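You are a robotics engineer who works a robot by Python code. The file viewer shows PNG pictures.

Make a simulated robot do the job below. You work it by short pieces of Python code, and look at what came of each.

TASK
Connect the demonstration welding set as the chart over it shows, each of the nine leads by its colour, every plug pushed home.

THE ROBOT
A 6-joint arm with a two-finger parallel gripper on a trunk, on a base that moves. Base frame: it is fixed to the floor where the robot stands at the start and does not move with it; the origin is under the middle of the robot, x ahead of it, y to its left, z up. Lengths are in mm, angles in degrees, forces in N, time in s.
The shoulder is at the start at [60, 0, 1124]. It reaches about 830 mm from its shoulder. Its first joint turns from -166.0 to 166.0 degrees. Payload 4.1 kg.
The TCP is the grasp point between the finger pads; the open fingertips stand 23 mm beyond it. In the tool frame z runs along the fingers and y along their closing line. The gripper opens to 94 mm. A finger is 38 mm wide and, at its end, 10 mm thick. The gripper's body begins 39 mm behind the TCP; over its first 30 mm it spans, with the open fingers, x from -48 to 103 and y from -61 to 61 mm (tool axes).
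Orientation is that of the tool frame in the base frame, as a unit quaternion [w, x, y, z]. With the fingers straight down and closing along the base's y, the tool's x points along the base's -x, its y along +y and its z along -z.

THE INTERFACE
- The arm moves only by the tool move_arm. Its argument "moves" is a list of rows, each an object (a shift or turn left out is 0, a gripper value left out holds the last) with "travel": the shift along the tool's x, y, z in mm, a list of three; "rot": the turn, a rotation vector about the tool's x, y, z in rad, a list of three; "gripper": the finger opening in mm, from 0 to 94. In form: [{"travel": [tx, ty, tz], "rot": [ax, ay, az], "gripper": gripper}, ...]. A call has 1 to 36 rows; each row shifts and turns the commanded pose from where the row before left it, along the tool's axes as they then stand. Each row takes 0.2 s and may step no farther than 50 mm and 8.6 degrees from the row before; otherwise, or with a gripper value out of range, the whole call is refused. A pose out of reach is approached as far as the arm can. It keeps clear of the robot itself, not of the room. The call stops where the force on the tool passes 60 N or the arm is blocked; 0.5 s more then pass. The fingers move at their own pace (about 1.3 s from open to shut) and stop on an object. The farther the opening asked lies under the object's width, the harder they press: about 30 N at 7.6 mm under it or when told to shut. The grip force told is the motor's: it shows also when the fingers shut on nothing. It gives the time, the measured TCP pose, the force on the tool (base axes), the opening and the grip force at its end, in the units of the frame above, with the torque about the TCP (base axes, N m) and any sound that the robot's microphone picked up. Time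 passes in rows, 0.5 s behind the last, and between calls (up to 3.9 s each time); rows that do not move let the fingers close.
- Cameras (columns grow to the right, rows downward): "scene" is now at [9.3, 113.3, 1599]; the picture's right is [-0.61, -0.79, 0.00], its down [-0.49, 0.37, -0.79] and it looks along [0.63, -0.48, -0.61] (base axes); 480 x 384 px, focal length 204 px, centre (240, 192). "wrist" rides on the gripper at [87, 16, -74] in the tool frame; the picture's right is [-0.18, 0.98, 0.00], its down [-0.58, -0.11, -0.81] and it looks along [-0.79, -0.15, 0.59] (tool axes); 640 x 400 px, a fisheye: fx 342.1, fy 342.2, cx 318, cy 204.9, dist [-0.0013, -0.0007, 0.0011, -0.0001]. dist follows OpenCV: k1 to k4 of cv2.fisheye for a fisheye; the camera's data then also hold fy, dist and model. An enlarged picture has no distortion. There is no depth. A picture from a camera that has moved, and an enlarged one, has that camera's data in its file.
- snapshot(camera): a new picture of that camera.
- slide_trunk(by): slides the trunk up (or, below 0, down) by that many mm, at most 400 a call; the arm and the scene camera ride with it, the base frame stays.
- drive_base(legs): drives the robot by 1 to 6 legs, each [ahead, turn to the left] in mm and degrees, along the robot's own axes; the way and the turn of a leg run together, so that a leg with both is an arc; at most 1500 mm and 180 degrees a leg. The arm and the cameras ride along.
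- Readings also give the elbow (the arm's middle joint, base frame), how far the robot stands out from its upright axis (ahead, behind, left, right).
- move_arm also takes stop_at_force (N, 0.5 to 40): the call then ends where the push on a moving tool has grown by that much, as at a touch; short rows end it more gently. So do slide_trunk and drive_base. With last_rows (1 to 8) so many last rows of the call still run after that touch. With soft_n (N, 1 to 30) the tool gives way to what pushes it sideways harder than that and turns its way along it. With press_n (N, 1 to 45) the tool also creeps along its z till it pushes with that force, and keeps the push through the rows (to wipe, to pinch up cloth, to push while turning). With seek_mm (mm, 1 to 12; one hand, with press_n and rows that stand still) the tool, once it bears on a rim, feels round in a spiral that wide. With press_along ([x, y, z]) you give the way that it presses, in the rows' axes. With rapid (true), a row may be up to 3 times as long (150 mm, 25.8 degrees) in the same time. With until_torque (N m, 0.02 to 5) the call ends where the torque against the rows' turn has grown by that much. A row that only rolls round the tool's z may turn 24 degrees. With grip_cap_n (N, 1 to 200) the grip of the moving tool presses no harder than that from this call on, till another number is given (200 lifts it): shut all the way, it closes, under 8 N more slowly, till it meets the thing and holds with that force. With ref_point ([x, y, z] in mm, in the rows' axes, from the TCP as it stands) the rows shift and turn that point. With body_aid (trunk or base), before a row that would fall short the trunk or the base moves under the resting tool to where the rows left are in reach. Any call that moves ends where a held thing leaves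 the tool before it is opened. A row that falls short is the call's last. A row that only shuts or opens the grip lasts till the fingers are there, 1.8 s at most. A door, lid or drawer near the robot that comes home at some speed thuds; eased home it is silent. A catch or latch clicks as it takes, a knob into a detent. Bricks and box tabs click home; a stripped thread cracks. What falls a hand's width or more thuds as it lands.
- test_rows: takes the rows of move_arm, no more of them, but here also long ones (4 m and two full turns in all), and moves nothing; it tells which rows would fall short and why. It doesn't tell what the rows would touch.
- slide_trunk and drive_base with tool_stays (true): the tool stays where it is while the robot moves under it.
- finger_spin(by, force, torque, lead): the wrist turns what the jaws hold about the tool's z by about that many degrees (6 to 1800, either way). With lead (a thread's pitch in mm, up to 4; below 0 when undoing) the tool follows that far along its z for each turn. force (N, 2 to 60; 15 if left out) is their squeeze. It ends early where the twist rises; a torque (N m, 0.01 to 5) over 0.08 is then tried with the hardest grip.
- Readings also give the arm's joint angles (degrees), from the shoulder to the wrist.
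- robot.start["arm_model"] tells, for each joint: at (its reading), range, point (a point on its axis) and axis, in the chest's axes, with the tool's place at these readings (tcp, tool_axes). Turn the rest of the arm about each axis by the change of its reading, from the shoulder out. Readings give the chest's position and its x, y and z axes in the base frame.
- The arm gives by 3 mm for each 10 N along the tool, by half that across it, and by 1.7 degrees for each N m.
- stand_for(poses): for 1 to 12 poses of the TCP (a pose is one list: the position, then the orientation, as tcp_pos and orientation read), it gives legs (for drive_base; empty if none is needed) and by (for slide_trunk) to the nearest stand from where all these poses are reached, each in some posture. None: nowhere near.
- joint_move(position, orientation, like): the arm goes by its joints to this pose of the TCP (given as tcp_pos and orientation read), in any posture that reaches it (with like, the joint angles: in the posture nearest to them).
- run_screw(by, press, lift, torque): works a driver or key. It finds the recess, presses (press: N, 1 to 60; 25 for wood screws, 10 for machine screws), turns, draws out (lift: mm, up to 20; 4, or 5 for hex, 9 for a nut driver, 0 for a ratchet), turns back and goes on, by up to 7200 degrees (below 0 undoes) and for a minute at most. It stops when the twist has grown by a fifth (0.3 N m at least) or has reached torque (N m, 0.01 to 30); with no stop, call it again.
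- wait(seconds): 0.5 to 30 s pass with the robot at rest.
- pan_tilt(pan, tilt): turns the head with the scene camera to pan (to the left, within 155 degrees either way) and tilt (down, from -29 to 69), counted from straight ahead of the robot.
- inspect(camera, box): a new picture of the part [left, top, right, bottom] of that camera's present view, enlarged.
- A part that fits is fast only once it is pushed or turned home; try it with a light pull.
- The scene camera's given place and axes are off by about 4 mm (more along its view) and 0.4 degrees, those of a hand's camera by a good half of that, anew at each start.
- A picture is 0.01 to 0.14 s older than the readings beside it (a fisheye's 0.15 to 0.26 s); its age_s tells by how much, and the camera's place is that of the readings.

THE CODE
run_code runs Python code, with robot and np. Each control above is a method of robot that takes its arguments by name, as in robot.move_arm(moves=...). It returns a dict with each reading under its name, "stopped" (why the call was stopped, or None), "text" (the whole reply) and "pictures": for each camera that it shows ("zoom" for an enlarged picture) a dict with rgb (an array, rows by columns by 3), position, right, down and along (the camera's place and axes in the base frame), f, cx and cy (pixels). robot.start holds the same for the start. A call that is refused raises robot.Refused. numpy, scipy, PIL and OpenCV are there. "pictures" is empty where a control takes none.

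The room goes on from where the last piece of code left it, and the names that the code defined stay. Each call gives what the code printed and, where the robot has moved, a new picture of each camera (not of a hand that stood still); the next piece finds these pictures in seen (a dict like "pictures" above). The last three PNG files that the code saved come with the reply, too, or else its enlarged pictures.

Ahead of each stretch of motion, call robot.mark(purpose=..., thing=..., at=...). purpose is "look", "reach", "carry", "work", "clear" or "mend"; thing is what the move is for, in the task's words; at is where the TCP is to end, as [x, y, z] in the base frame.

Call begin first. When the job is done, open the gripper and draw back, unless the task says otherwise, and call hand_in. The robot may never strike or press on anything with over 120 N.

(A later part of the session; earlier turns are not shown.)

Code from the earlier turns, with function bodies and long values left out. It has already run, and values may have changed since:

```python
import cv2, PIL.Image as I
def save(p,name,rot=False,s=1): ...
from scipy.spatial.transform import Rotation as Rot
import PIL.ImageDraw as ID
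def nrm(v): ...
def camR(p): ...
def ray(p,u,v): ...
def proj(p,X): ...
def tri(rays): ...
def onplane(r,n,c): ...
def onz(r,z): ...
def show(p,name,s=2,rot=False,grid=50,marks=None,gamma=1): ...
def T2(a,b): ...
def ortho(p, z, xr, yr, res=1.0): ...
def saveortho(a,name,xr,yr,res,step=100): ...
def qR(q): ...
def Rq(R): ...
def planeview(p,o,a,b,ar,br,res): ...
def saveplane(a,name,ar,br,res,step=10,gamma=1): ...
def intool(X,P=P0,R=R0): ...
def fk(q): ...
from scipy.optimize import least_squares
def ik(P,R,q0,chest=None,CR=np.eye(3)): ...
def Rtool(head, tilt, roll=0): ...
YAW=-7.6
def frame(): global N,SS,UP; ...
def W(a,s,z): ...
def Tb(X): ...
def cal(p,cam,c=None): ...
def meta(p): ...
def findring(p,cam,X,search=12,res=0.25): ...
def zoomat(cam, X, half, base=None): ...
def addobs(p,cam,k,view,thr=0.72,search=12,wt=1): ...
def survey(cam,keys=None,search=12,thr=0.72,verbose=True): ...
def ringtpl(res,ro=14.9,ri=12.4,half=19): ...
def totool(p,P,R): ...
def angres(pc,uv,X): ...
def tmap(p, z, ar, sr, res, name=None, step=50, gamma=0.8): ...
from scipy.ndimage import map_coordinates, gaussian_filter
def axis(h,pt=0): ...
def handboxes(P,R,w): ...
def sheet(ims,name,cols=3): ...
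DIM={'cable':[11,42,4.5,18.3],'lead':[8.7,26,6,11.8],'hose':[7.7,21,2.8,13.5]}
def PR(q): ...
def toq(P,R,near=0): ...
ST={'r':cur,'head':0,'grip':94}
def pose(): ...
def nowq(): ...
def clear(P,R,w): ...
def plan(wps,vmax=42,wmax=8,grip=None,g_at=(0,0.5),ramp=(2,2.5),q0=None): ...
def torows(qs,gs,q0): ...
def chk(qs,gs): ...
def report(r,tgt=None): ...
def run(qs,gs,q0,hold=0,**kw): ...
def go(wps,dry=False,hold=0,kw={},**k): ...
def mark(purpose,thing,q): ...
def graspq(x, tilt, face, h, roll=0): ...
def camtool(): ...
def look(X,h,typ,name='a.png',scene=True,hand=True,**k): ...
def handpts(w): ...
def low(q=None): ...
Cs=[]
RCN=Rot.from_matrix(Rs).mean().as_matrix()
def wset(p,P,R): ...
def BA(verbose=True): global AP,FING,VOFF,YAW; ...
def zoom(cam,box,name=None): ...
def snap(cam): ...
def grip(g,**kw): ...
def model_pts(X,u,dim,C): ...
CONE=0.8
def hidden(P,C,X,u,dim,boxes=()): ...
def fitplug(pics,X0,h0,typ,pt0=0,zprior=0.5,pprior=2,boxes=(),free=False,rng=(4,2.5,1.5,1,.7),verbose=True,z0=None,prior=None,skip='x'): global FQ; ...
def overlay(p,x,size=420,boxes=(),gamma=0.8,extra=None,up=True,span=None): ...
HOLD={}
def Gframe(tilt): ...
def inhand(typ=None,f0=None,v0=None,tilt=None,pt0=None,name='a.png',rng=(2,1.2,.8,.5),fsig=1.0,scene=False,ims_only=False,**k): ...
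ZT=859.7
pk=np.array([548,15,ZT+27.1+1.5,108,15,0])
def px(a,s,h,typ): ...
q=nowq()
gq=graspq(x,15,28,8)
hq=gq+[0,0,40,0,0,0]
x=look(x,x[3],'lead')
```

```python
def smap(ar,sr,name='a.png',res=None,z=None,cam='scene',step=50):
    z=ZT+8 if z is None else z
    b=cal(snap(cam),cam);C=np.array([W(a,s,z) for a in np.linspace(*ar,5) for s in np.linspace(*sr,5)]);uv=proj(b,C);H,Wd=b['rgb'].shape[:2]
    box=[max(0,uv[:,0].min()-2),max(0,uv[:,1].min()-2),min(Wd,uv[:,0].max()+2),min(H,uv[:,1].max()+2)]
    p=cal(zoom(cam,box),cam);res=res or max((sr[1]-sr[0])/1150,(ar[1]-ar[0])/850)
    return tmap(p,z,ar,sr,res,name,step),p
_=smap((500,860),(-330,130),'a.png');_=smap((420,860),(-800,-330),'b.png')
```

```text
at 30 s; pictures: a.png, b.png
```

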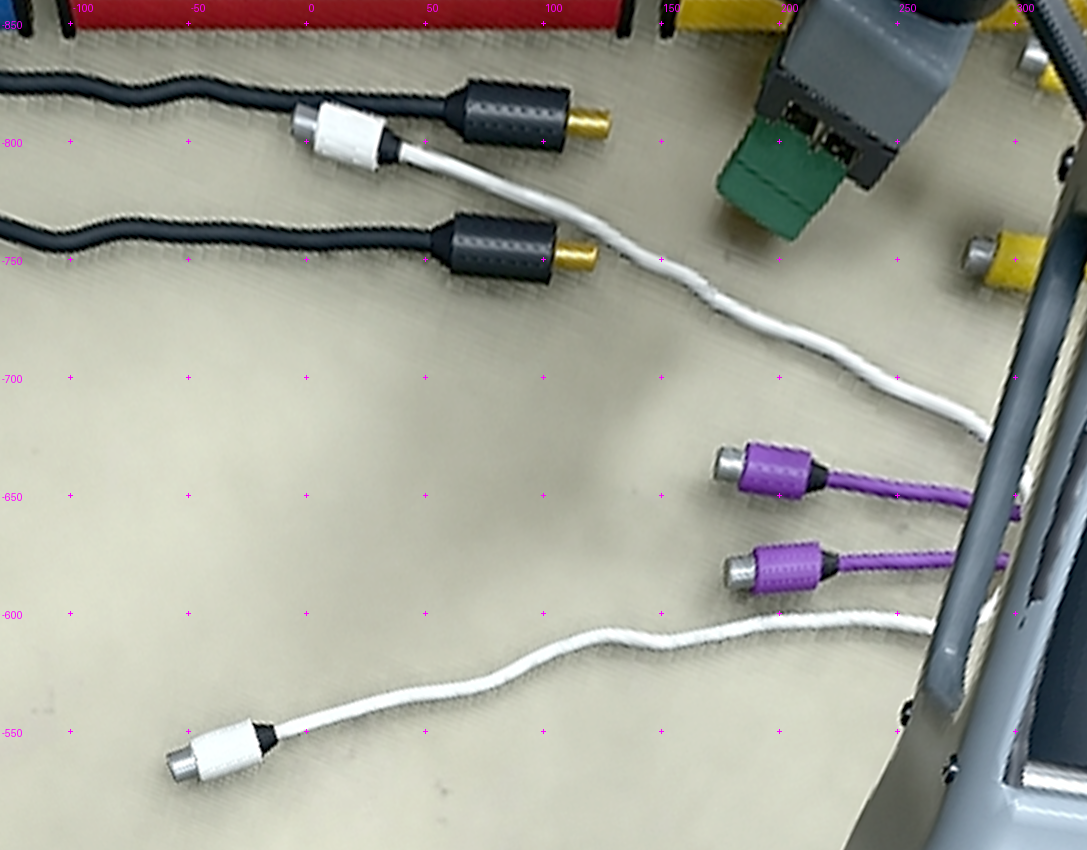

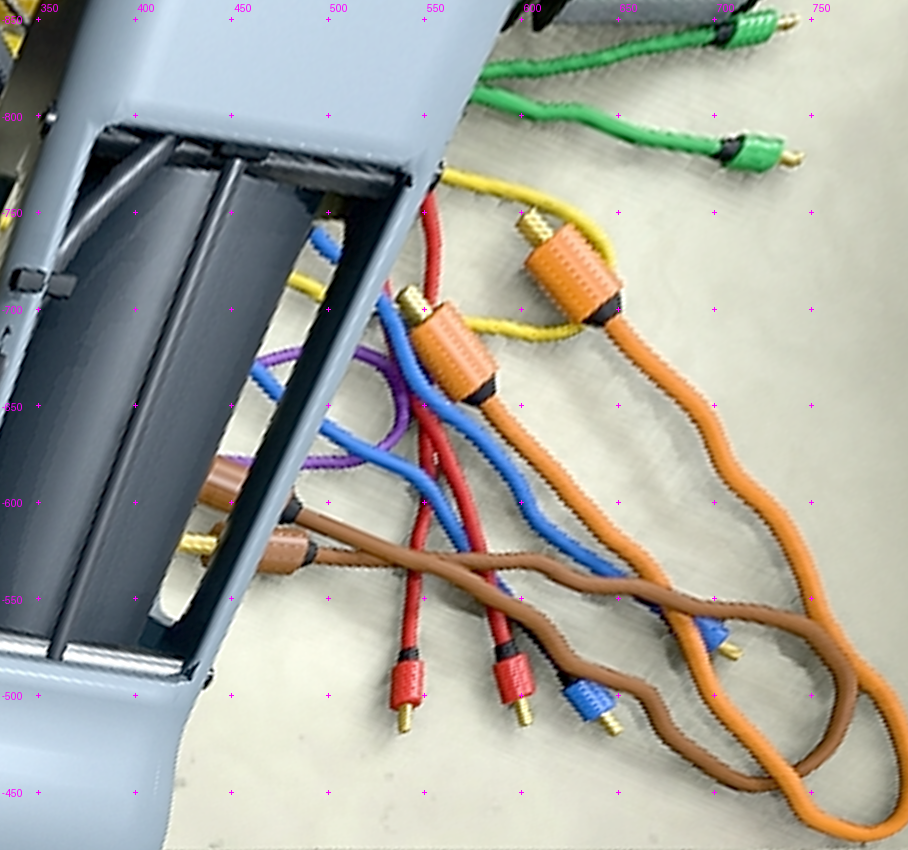

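```python
CS=[c for c in Cs]
def measure(r):
    P=np.array(r['tcp_pos'],float);R=qR(r['orientation'])
    p=r['pictures'].get('wrist') or robot.snapshot(camera='wrist')['pictures']['wrist']
    CS.append(R.T@(np.array(p['position'])-P));cn=np.mean(CS,0)
    R2=camR(p)@RCN.T;Rm=Rot.from_matrix([R,R2]).mean().as_matrix()
    return (P+np.array(p['position'])-Rm@cn)/2,Rm,P-(np.array(p['position'])-Rm@cn)
def pose(): return ST['est']
def update(r,tgt=None,dist=0,free=False):
    P,R,d=measure(r)
    if tgt is None or free or r['stopped']: ST['est']=(P,R);ST['var']=.42;return np.zeros(3)
    Pt,Rt=PR(tgt);v=ST['var']+.2**2+(.4*min(dist,400)/300)**2;k=v/(v+.42);ST['var']=v*(1-k)
    kr=.3 if dist<40 else .6
    ST['est']=(Pt+k*(P-Pt),Rt@Rot.from_rotvec(kr*Rot.from_matrix(Rt.T@R).as_rotvec()).as_matrix());return P-Pt
def report(r,tgt=None,inn=None):
    ST['r']=r;q=nowq()
    print('t %.1f'%r['clock'],'q',q.round(1),('meas-tgt '+str(Tb(inn).round(1))+' ang '+str((q-tgt)[3:].round(1))) if tgt is not None else '','F',Tb(r['ft_force']).round(1),'w',r['width'],'gf',r['finger_force'],'STOP '+str(r['stopped']) if r['stopped'] else '')
    std=('clock','tcp_pos','orientation','ft_force','torque','width','finger_force','joint angles','elbow','trunk travel','robot x','stands out','chest','head pan','joints allow')
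    for l in r['text'].split('\n'):
        if l and not l.startswith(std): print('   ',l)
def run(qs,gs,q0,hold=0,free=False,**kw):
    qs=list(qs)+[qs[-1]]*hold;gs=list(gs)+[gs[-1]]*hold
    rows=torows(qs,gs,q0)
    for i in range(0,len(rows),36):
        r=robot.move_arm(moves=rows[i:i+36],**kw)
        if r['stopped']: break
    ST['head']=qs[-1][3];ST['grip']=gs[-1]
    inn=update(r,qs[-1],np.linalg.norm(np.diff(np.array([q0]+qs)[:,:3],axis=0),axis=1).sum(),free);report(r,qs[-1],inn);return r
update(ST['r']);print(nowq())
X=W(805,-4,ZT+8.7);p=cal(zoomat('scene',X-axis(70)*15,60),'scene')
x=fitplug([p],X,76+YAW,'lead',pprior=4)
sheet([overlay(p,x,560,span=110),np.array(tmap(p,ZT+4,(745,857),(-80,32),0.2,None,10))],'a.png')
```

```text
[ 763.47 -196.43  924.59   67.06   14.86    0.42]
face [805.2   -5.32 868.35] head(table) 74.0 pitch -0.5  n 67 med 0.03
at 30 s; pictures: a.png
```

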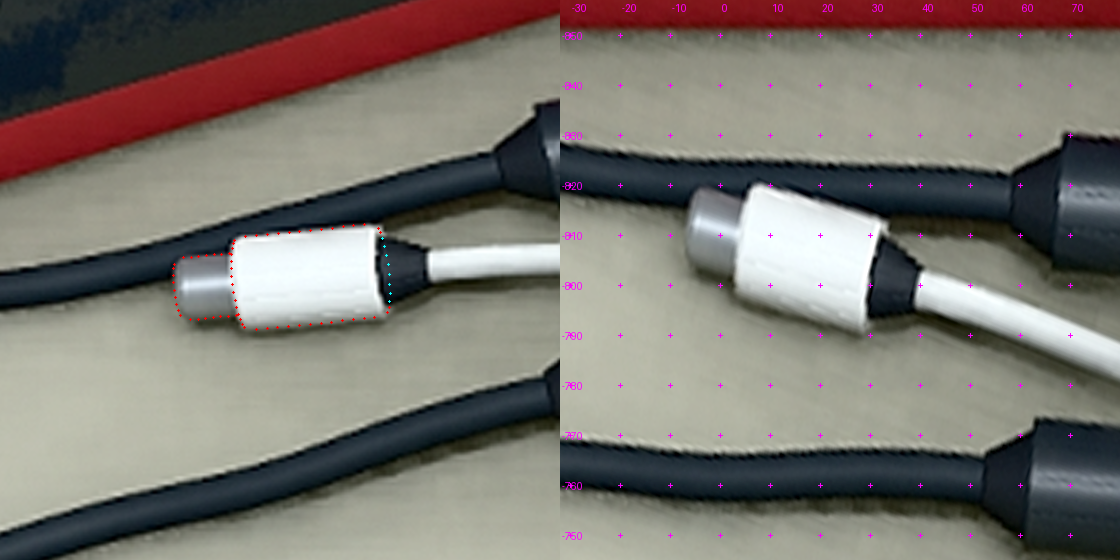

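```python
def graspq(x,tilt,face,h,roll=0):
    t=np.radians(tilt);down=23*np.cos(t)+19*np.sin(t)-h
    R=Rtool(x[3],0,roll);u=axis(x[3])
    return np.r_[Tb(x[:3]-u*face-R[:,2]*down),x[3]-YAW,tilt,roll]
print(Rtool(90,0,-6)[:,2], Rtool(90,0,6)[:,2])
gq=graspq(x,26,26.3,7,6);hq=gq+[-3,0,30,0,0,0];print(gq,clear(*PR(gq),23))
if clear(*PR(gq),23)[0]<clear(*PR(graspq(x,26,26.3,7,-6)),23)[0]: gq=graspq(x,26,26.3,7,-6);hq=gq+[-3,0,30,0,0,0]
print(gq,clear(*PR(gq),23))
mark('reach','other white lead plug',gq)
r=go([hq],grip=24,g_at=(0,))
x=look(x,x[3],'lead')
```

```text
[ 0.1  -0.   -0.99] [-0.1   0.   -0.99]
[800.17 -31.24 890.23  74.02  26.     6.  ] (np.float64(-7.506897819112169), np.float64(0.48948057909660747))
[795.75 -29.97 890.23  74.02  26.    -6.  ] (np.float64(6.2504416064053885), np.float64(0.48948057909660747))
rows 7 min panel gap 9.3 table gap 30.4 ik err 0.0 
 j min [  -8.   43.    0.   94.   24.   31. -105.] max [  7.  46.   0.  97.  44.  39. -94.] end [  -8.   46.    0.   94.   44.   31. -105.]
t 32.3 q [793.2 -30.  920.4  74.   26.   -5.9] meas-tgt [ 0.9 -0.1  0.3] ang [-0.  -0.   0.1] F [ 0.4 -1.  -0.1] w 24.5 gf 0.1 
face [805.16  -4.17 868.62] head(table) 73.9 pitch 1.2  n 77 med 0.09
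at 32 s; pictures: scene, wrist, a.png
```

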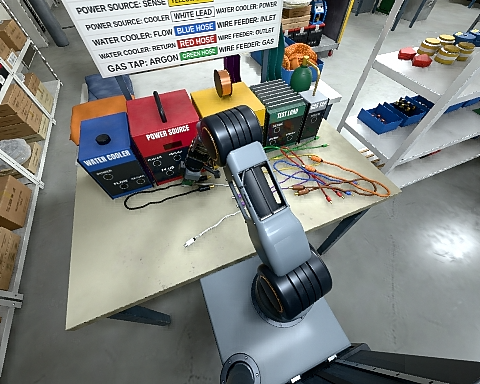

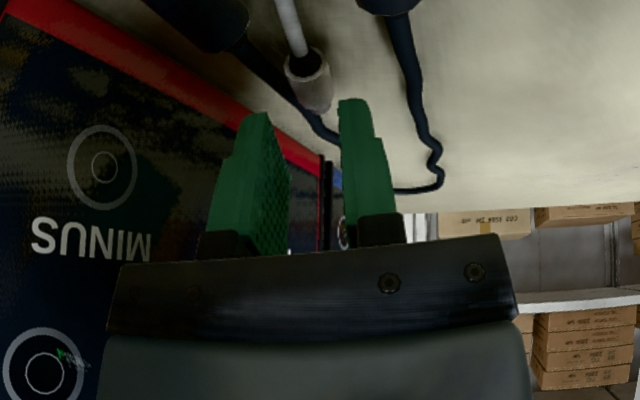

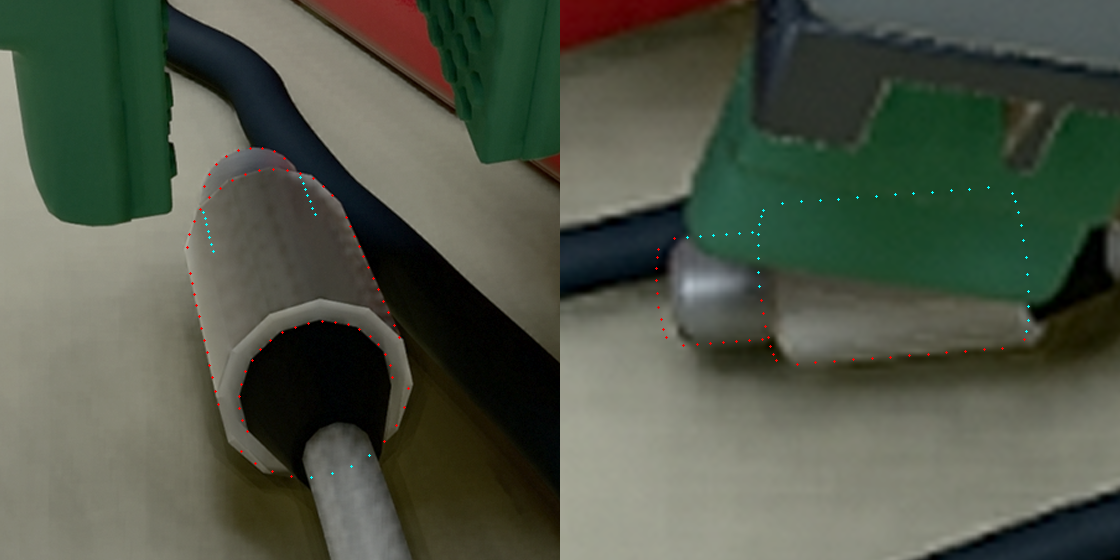

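```python
def descend(gq,g=None,guard=4,off=(0,0)):
    q0=nowq();g=ST['grip'] if g is None else g;dz=q0[2]-gq[2]
    hs=list(np.arange(dz-4,5,-5))+[2.5,1,0];n=max(1,min(4,len(hs)-4))
    qs=[]
    for i,h in enumerate(hs):
        q=q0+(gq-q0)*min(1,(i+1)/n);q[2]=gq[2]+h;qs.append(q)
    return run(qs,[g]*len(qs),q0,stop_at_force=guard)
survey('wrist')
gq=graspq(x,26,26.3,7,-6)
r=descend(gq,23)
if not r['stopped']:
    r=grip(0);HOLD.clear();inhand('lead',26.3,-22,26,0,fsig=5)
```

```text
wrist {'p_sense': (0.87, [0.4, -0.4])}
t 34.2 q [796.1 -29.3 898.3  73.9  25.9  -6.1] meas-tgt [0. 0. 0.] ang [-0.  -0.1 -0.1] F [-0.6 -0.4  1.9] w 22.8 gf 0.5 STOP stopped in row 7: the force on the tool changed by as much as was asked; the commanded pose now lies on the row's line, as far along as the tool got
    stopped in row 7: the force on the tool changed by as much as was asked; the commanded pose now lies on the row's line, as far along as the tool got
at 34 s; pictures: scene, wrist, 263_zoom.png, 264_zoom.png, 265_zoom.png
```

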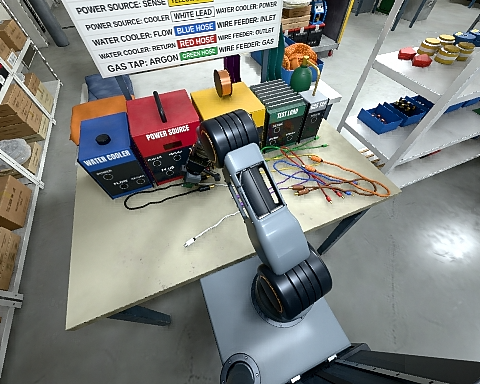

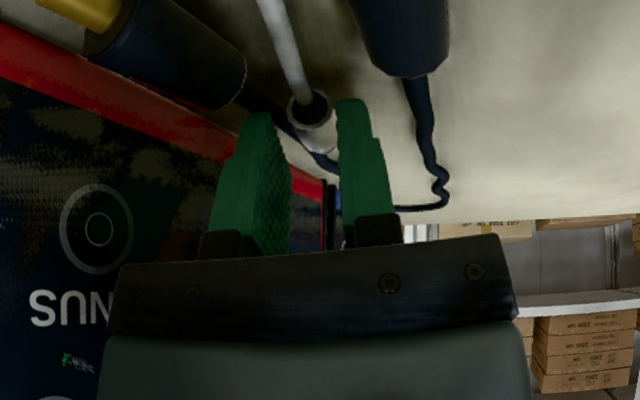

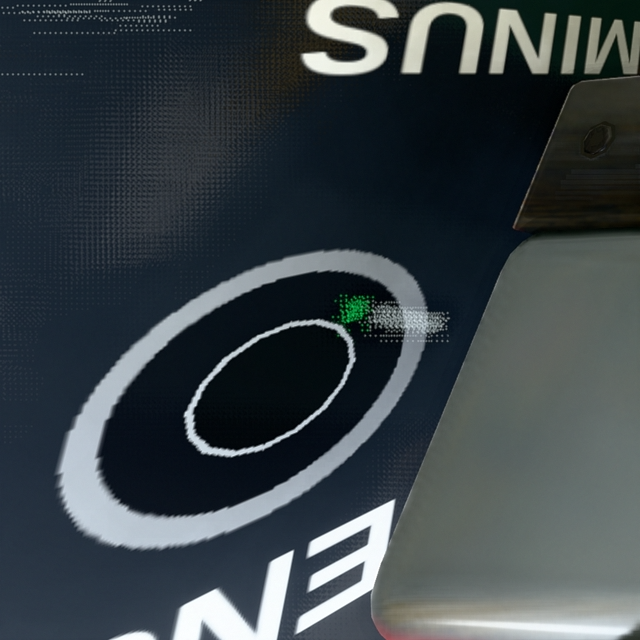

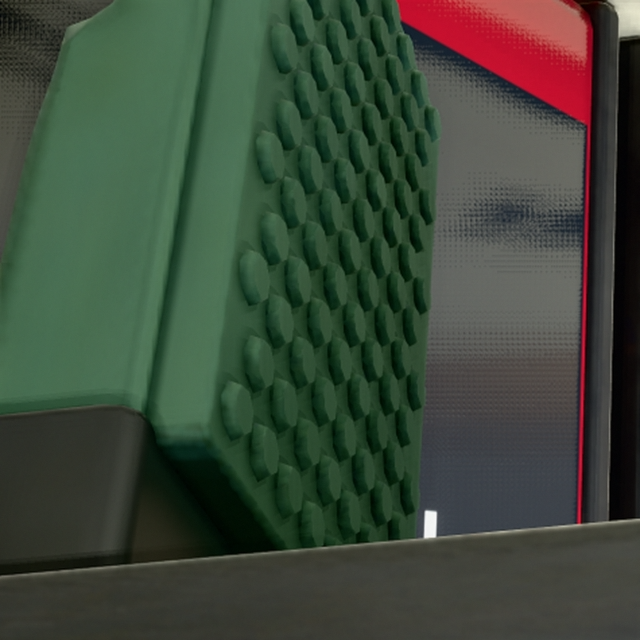

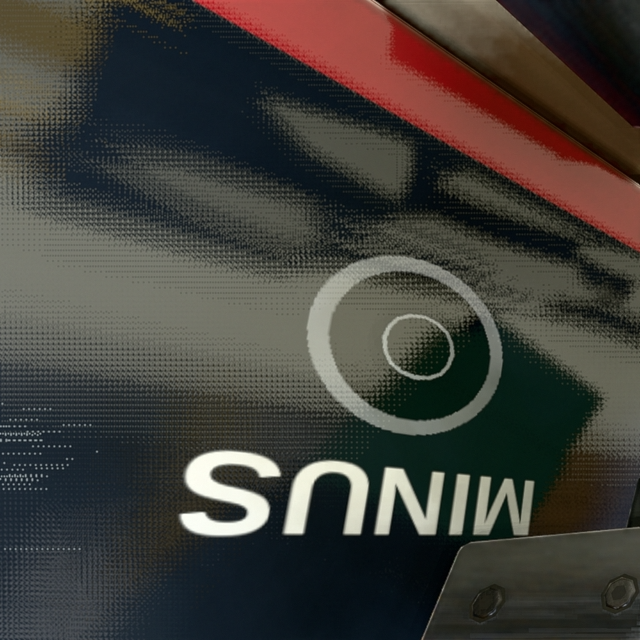

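```python
p=cal(zoom('wrist',[220,60,380,200]),'wrist');show(p,'a.png',1.4,rot=True,gamma=.55)
p=cal(zoomat('scene',pose()[0],70),'scene');show(p,'b.png',2,gamma=.6)
I.new('RGB',(8,8)).save('c.png')
print(ST['r']['torque'],low())
```

```text
[-0.05, -0.01, 0.0] 868.2613554106949
at 34 s; pictures: a.png, b.png, c.png
```

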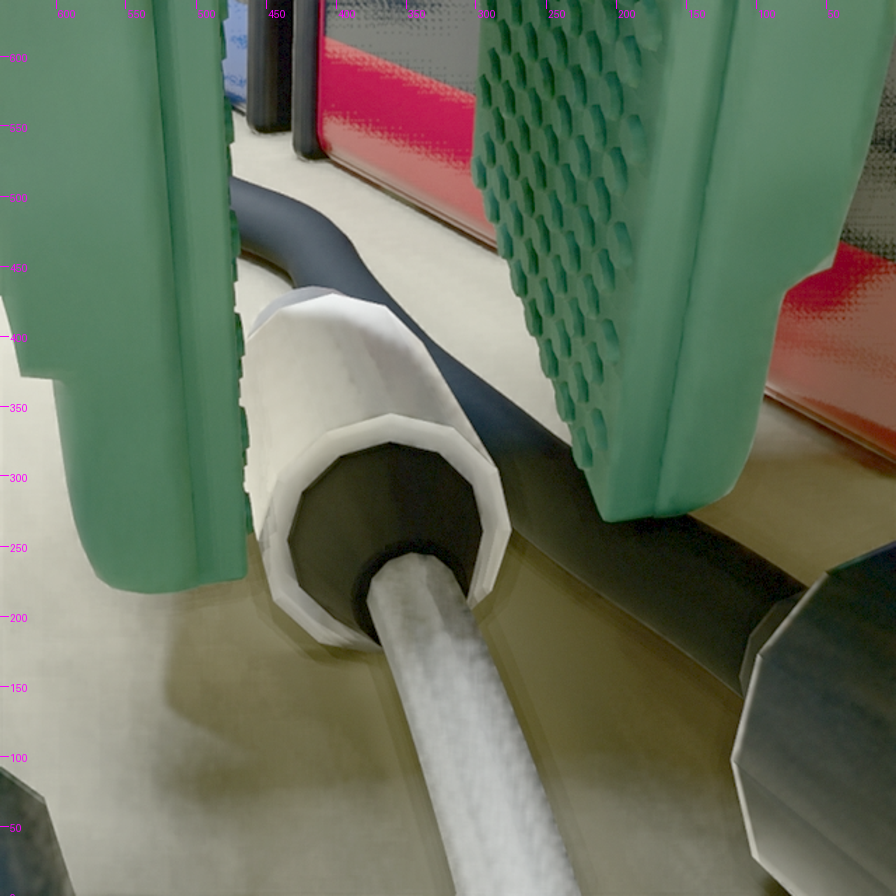

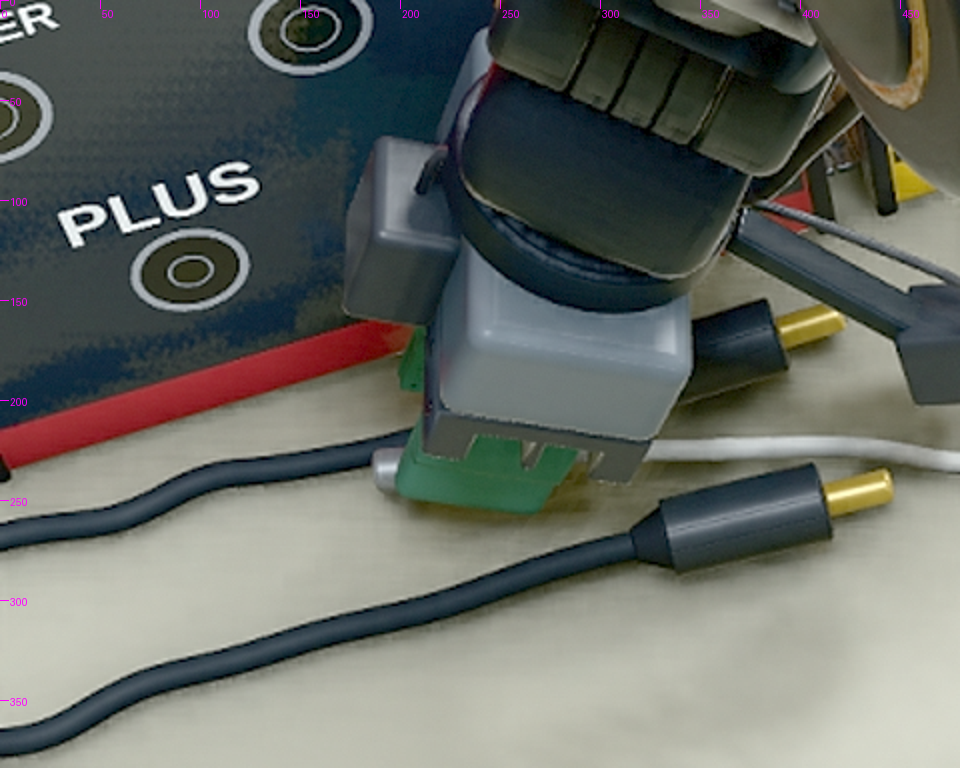

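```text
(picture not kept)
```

```python
q0=nowq();sh=np.array([-5.8,1.6,0,0,0,0])
g2=gq+sh;g2[2]-=0
qs=[q0+sh*.5+[0,0,.7,0,0,0],q0+sh+[0,0,.3,0,0,0]]+[np.r_[g2[:2],g2[2]+h,g2[3:]] for h in (5.5,3,1.2,0)]
r=run(qs,[23]*6,q0,stop_at_force=5)
if not r['stopped']:
    r=grip(0);HOLD.clear();inhand('lead',26.3,-22,26,0,fsig=5)
```

```text
t 35.9 q [790.2 -28.3 898.1  73.8  26.   -6.5] meas-tgt [0. 0. 0.] ang [-0.1  0.  -0.5] F [ 0.4 -1.2  4.9] w 22.9 gf 0.7 STOP stopped in row 6: the force on the tool changed by as much as was asked; the commanded pose now lies on the row's line, as far along as the tool got
    stopped in row 6: the force on the tool changed by as much as was asked; the commanded pose now lies on the row's line, as far along as the tool got
at 36 s; pictures: scene, wrist
```

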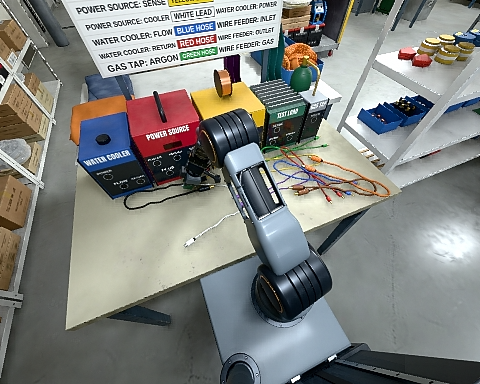

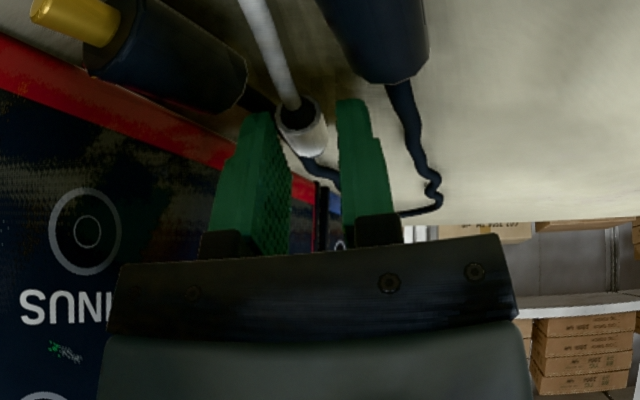

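```python
p=cal(zoom('wrist',[220,60,380,200]),'wrist');show(p,'a.png',1.4,rot=True,gamma=.55)
p=cal(zoomat('scene',pose()[0],70),'scene');show(p,'b.png',2,gamma=.6)
print(ST['r']['torque'],low())
x2=look(x,x[3],'lead',name='c.png',zprior=3,rng=(5,3,2,1,.7))
print(intool(x2[:3],*pose()),Gframe(26)@intool(x2[:3],*pose()))
```

```text
[-0.09, -0.06, 0.0] 867.9866051279687
face [804.14  -4.73 869.6 ] head(table) 72.4 pitch 0.7  n 77 med 0.09
[-11.03  -3.58  37.75] [ 26.46  -3.58 -29.09]
at 36 s; pictures: a.png, b.png, c.png
```

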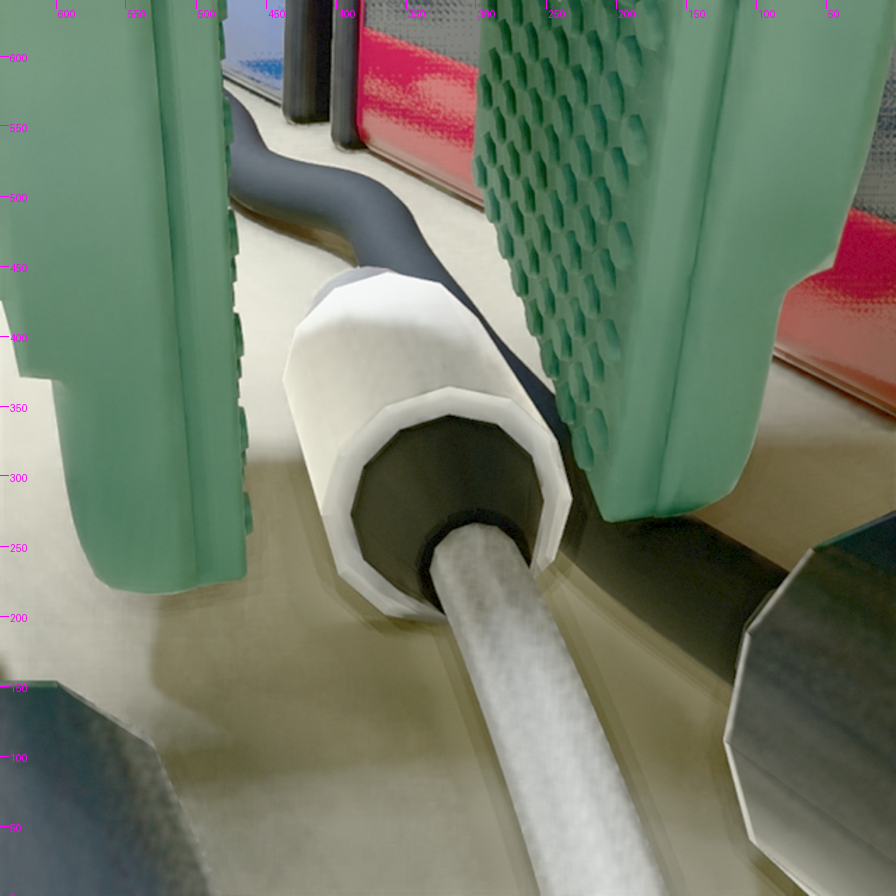

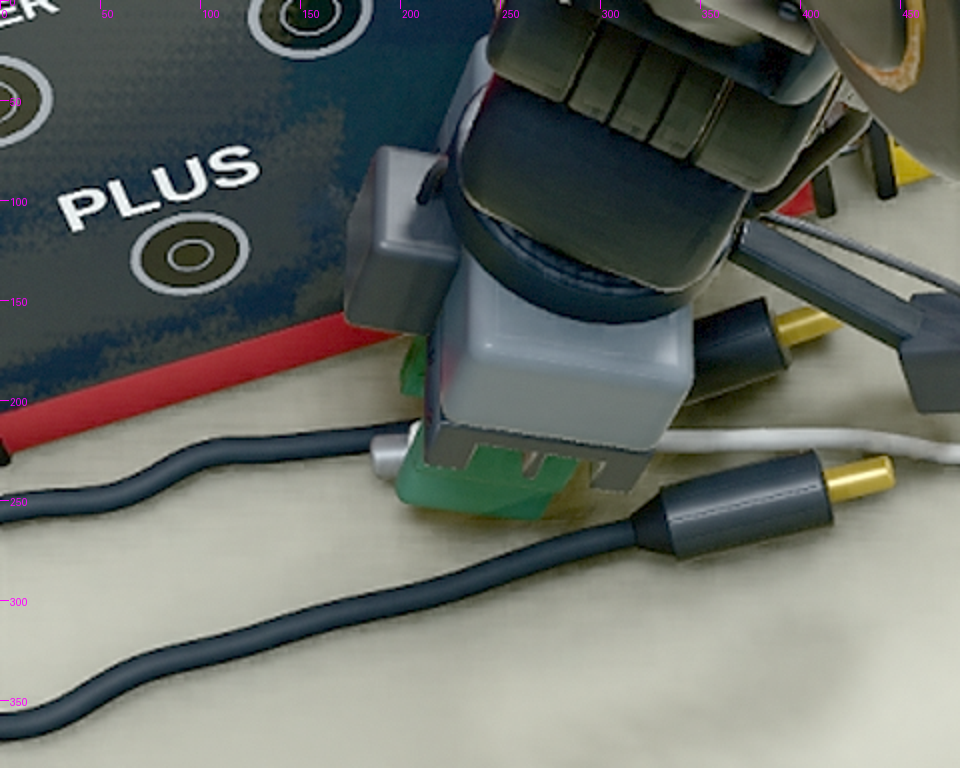

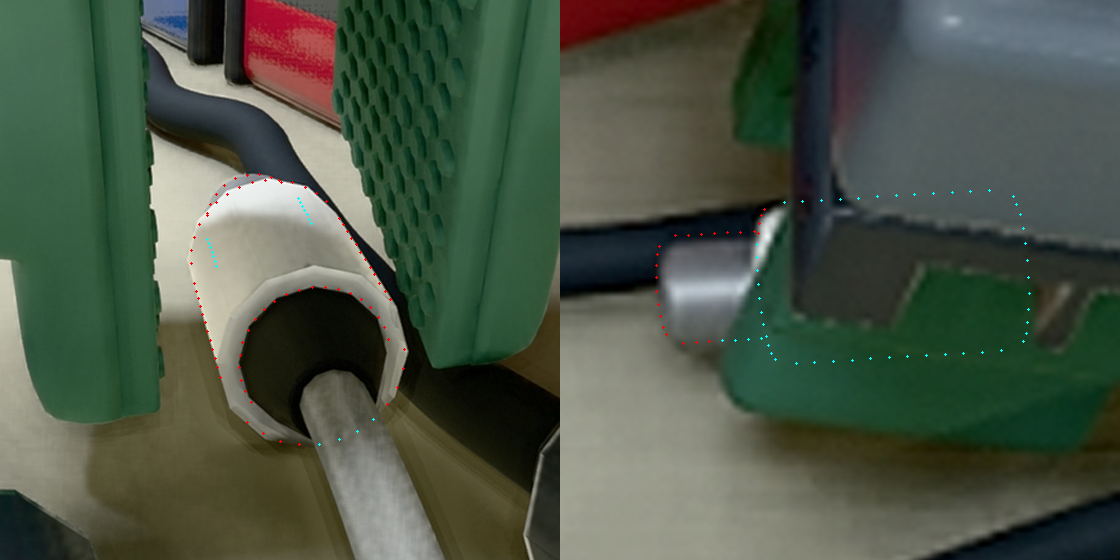

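```python
q0=nowq();mark('mend','black cable under the fingertip',gq)
sh=np.array([3.8,-1.1,0,0,0,0])
qs=[q0+sh*.5,q0+sh,q0+sh,q0+sh,q0+sh+[0,0,4,0,0,0],q0+sh+[0,0,6,0,0,0]]
r=run(qs,[37]*6,q0)
p=cal(zoom('wrist',[220,60,380,200]),'wrist');show(p,'a.png',1.4,rot=True,gamma=.55)
x2=look(x2,x2[3],'lead',name='c.png',zprior=1,rng=(5,3,2,1,.7))
```

```text
t 37.4 q [793.6 -28.6 902.7  73.8  26.   -6.3] meas-tgt [-0.7  1.5 -2.7] ang [-0.  -0.   0.2] F [ 0.  -0.1 -0.2] w 36.7 gf 0.2 
face [805.33  -3.84 870.03] head(table) 72.4 pitch 0.8  n 77 med 0.13
at 37 s; pictures: scene, wrist, a.png, c.png
```

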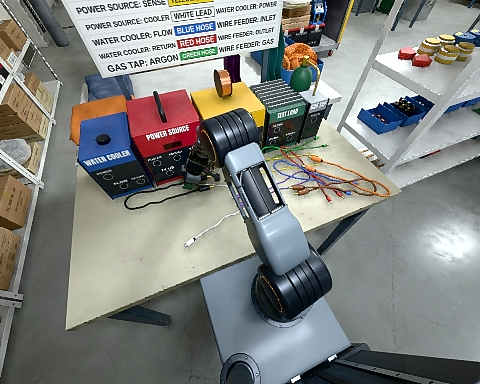

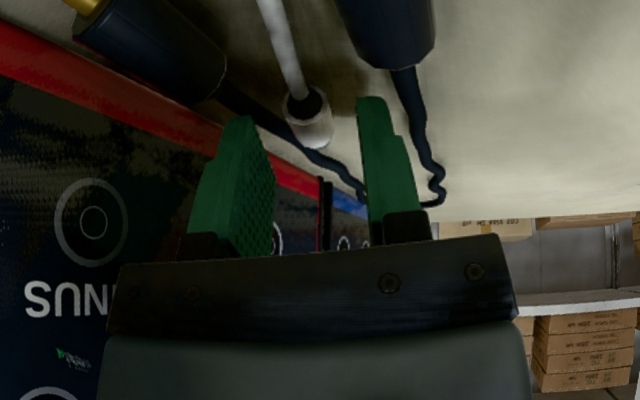

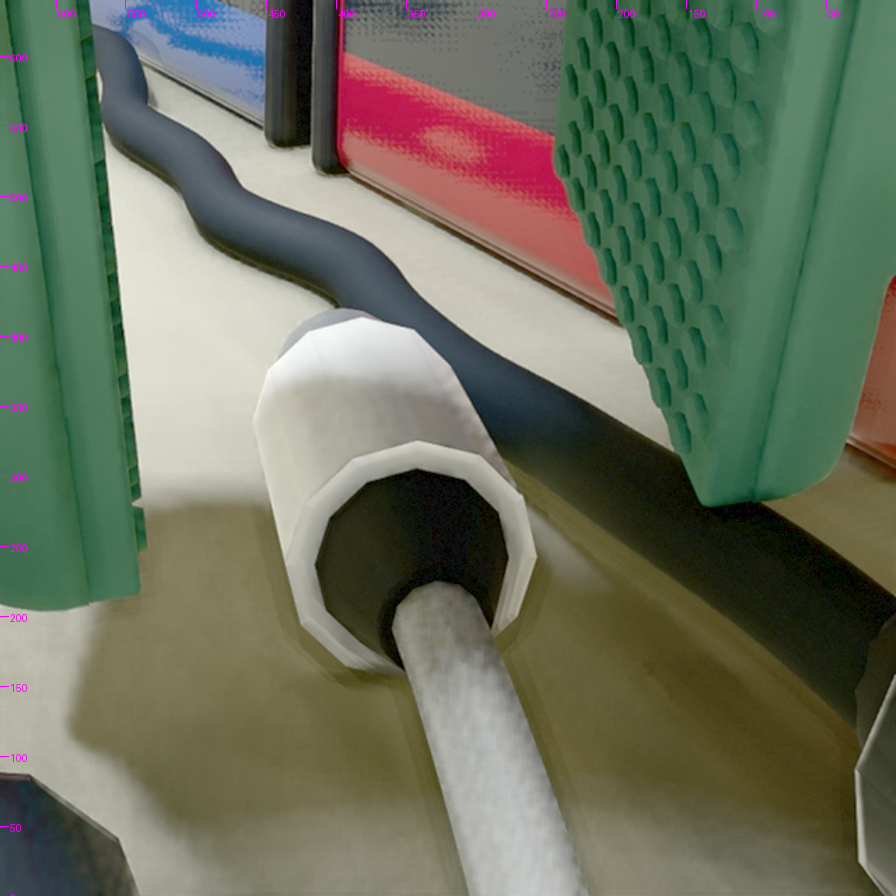

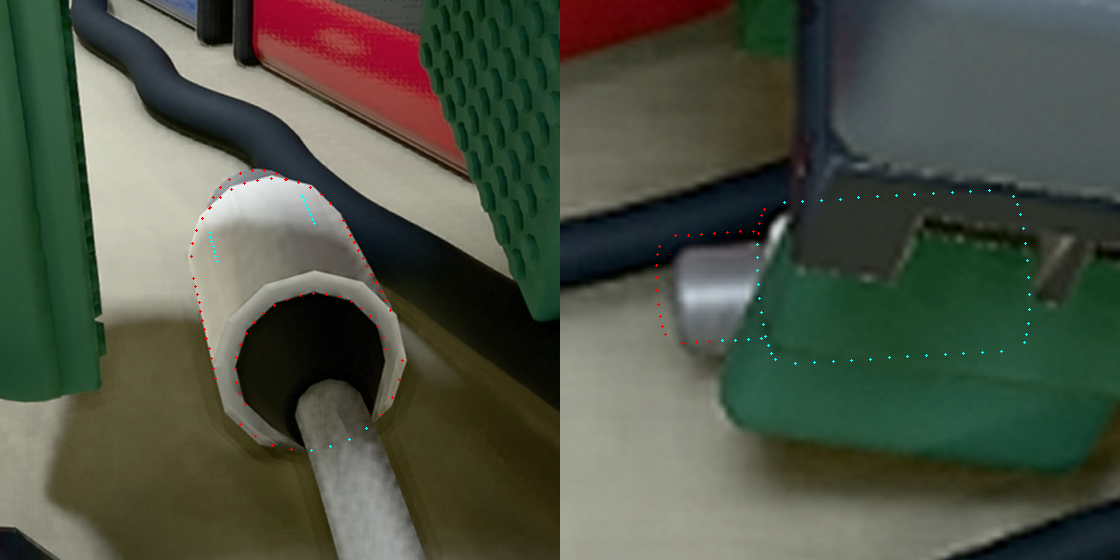

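```python
xg=x2.copy();xg[2]=ZT+8.7
gq=graspq(xg,26,28,7,-6)+np.array([-1.9,.6,0,0,0,0])
P,R=PR(gq);fp=np.array([P+R@[xx,-yy,23] for xx in (19,10,0,-10) for yy in (11.5,21.5)]);print(np.array([Tb(f) for f in fp]))
im=tmap(p,ZT+6,(780,850),(-70,10),0.1,None,10,.55);d=ID.Draw(im)
for f in fp:
    t=Tb(f);u,v=(10-t[1])/.1,(850-t[0])/.1;d.ellipse([u-3,v-3,u+3,v+3],fill=(0,255,255))
im.save('a.png')
```

```text
[[804.46 -40.28 862.64]
 [813.94 -43.28 863.69]
 [806.51 -32.44 866.56]
 [815.99 -35.44 867.61]
 [808.79 -23.73 870.92]
 [818.27 -26.74 871.97]
 [811.07 -15.03 875.28]
 [820.55 -18.03 876.33]]
at 37 s; pictures: a.png
```

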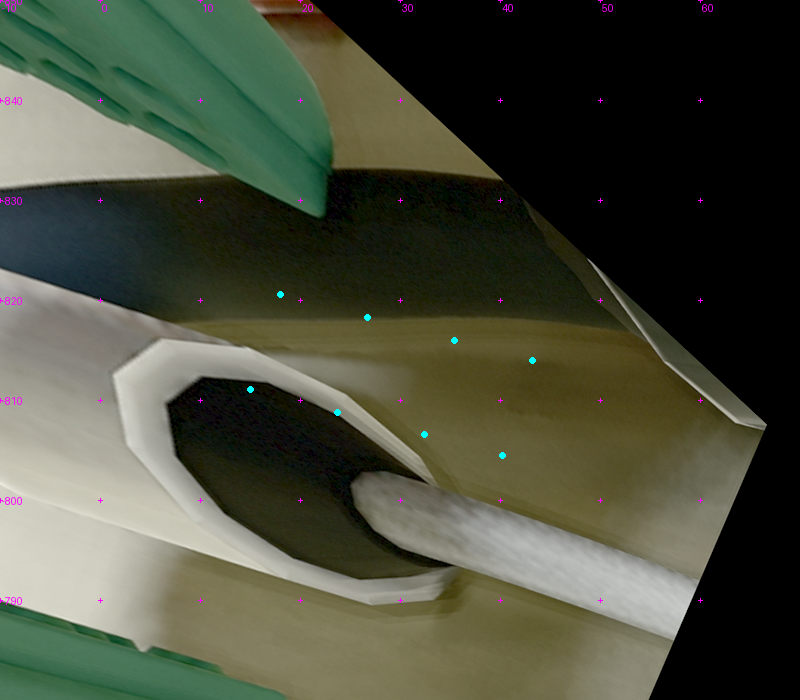

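```python
q0=nowq();mark('reach','other white lead plug',gq)
a1=np.r_[gq[:2],q0[2],gq[3:]]
qs=[(q0+a1)/2,a1,a1]+[np.r_[gq[:2],gq[2]+h,gq[3:]] for h in (9,5.5,3,1.2,0)]
r=run(qs,[23]*8,q0,stop_at_force=5)
if not r['stopped'] or nowq()[2]<gq[2]+2:
    r=grip(0);HOLD.clear();inhand('lead',28,-22,26,0,fsig=5)
```

```text
t 39.4 q [792.8 -29.2 897.3  72.6  26.1  -6.2] meas-tgt [0. 0. 0.] ang [ 0.2  0.1 -0.2] F [0.8 0.1 2.3] w 22.9 gf 0.0 STOP stopped in row 7: the force on the tool changed by as much as was asked; the commanded pose now lies on the row's line, as far along as the tool got
    stopped in row 7: the force on the tool changed by as much as was asked; the commanded pose now lies on the row's line, as far along as the tool got
at 39 s; pictures: scene, wrist
```

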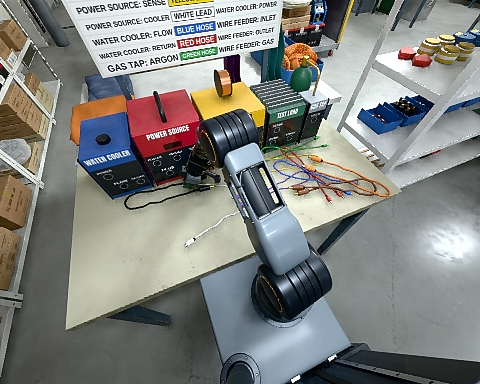

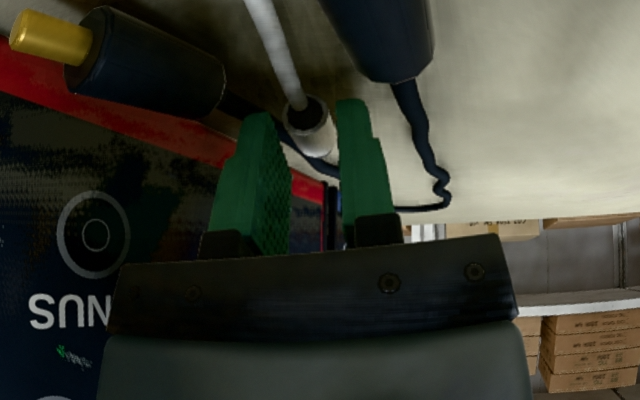

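```python
p=cal(zoom('wrist',[190,50,380,200]),'wrist');show(p,'a.png',1.5,rot=True,gamma=.45)
p2=cal(zoomat('scene',pose()[0],70),'scene');show(p2,'b.png',2,gamma=.6)
print(ST['r']['torque'],low())
x3=look(x2,x2[3],'lead',name='c.png',zprior=3,rng=(5,3,2,1,.7),scene=False)
print(Gframe(26)@intool(x3[:3],*pose()))
```

```text
[-0.04, -0.07, -0.01] 867.2692093591644
face [804.05  -5.04 869.03] head(table) 72.3 pitch 0.6  n 67 med 0.11
[ 26.41  -0.41 -28.56]
at 39 s; pictures: a.png, b.png, c.png
```

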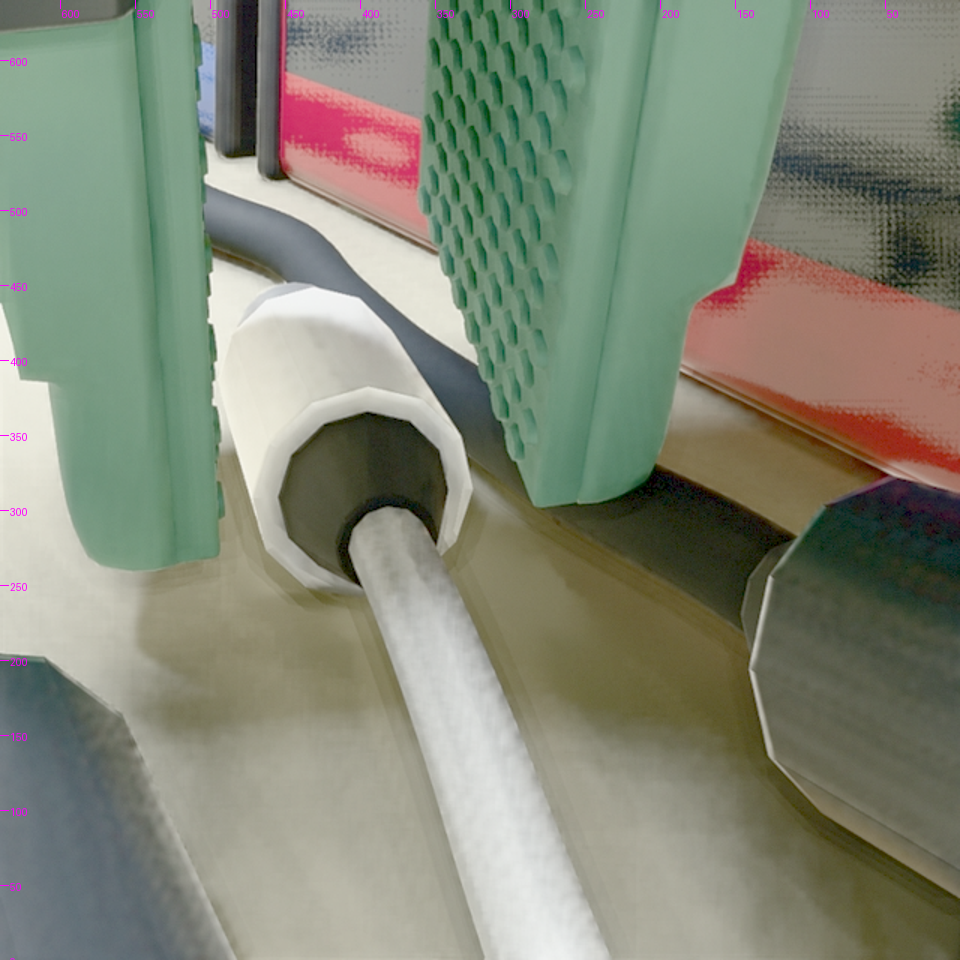

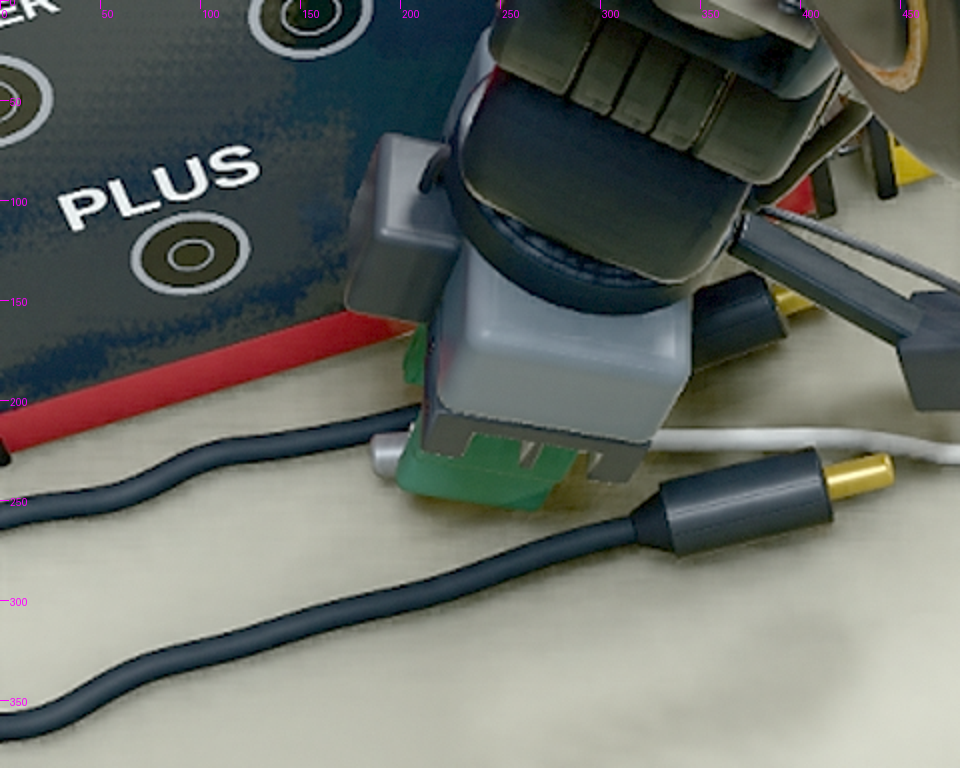

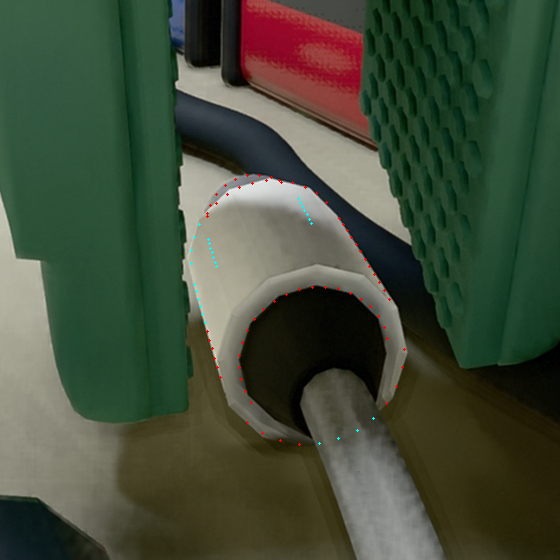

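```python
q0=nowq();mark('mend','other white lead plug',gq)
h=np.radians(q0[3]);fw=np.array([np.cos(h),np.sin(h),0,0,0,0]);lf=np.array([-np.sin(h),np.cos(h),0,0,0,0]);dn=np.array([0,0,1.,0,0,0])
dz=gq[2]-q0[2]
qs=[q0+dn*5-fw*1,q0+dn*7-fw*8+lf*1,q0+dn*5-fw*15+lf*2]+[q0+dn*(dz+k)-fw*15+lf*2 for k in (8,4.5,2,.5,0)]
r=run(qs,[23]*8,q0,stop_at_force=5)
if not r['stopped'] or nowq()[2]<gq[2]+2:
    q1=nowq()
    r=run([q1+lf*3+fw*1,q1+lf*6+fw*5,q1+lf*7+fw*10,q1+lf*7+fw*15],[23]*4,q1,stop_at_force=6)
p=cal(zoom('wrist',[190,50,380,200]),'wrist');show(p,'a.png',1.3,rot=True,gamma=.5)
```

```text
t 41.5 q [786.3 -43.3 890.5  72.5  26.1  -6.1] meas-tgt [-0.2 -0.8  0.4] ang [-0.   0.   0.2] F [-0.3 -0.   2.4] w 22.9 gf 0.0 
t 42.7 q [782.4 -40.5 890.4  72.5  26.2  -5.7] meas-tgt [0. 0. 0.] ang [-0.1  0.1  0.4] F [0.2 1.6 3.2] w 22.9 gf 0.0 STOP stopped in row 3: the force on the tool changed by as much as was asked; the commanded pose now lies on the row's line, as far along as the tool got
    stopped in row 3: the force on the tool changed by as much as was asked; the commanded pose now lies on the row's line, as far along as the tool got
at 43 s; pictures: scene, wrist, a.png
```

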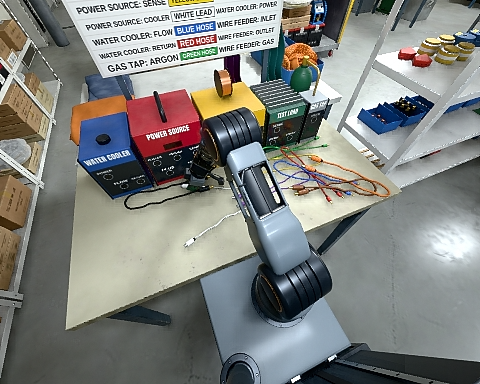

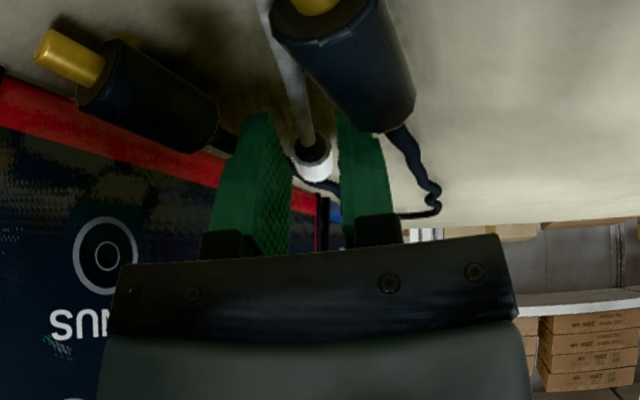

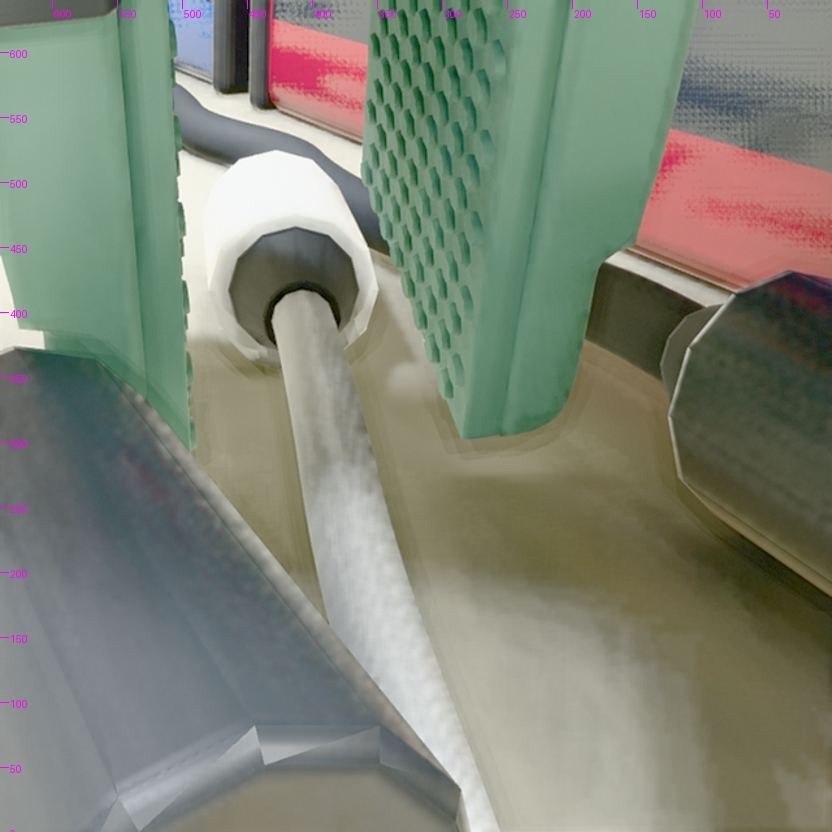

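```python
x3=look(np.r_[W(800,-4,ZT+8.7)],75+YAW,'lead',name='c.png',zprior=1,rng=(6,4,3,2,1,.7),scene=True)
print(Gframe(26)@intool(x3[:3],*pose()))
p2=cal(zoomat('scene',pose()[0],70),'scene');show(p2,'b.png',2,gamma=.6)
```

```text
face [802.18   0.15 868.95] head(table) 67.5 pitch 0.8  n 69 med 0.09
[ 44.69  -4.49 -22.2 ]
at 43 s; pictures: c.png, b.png
```

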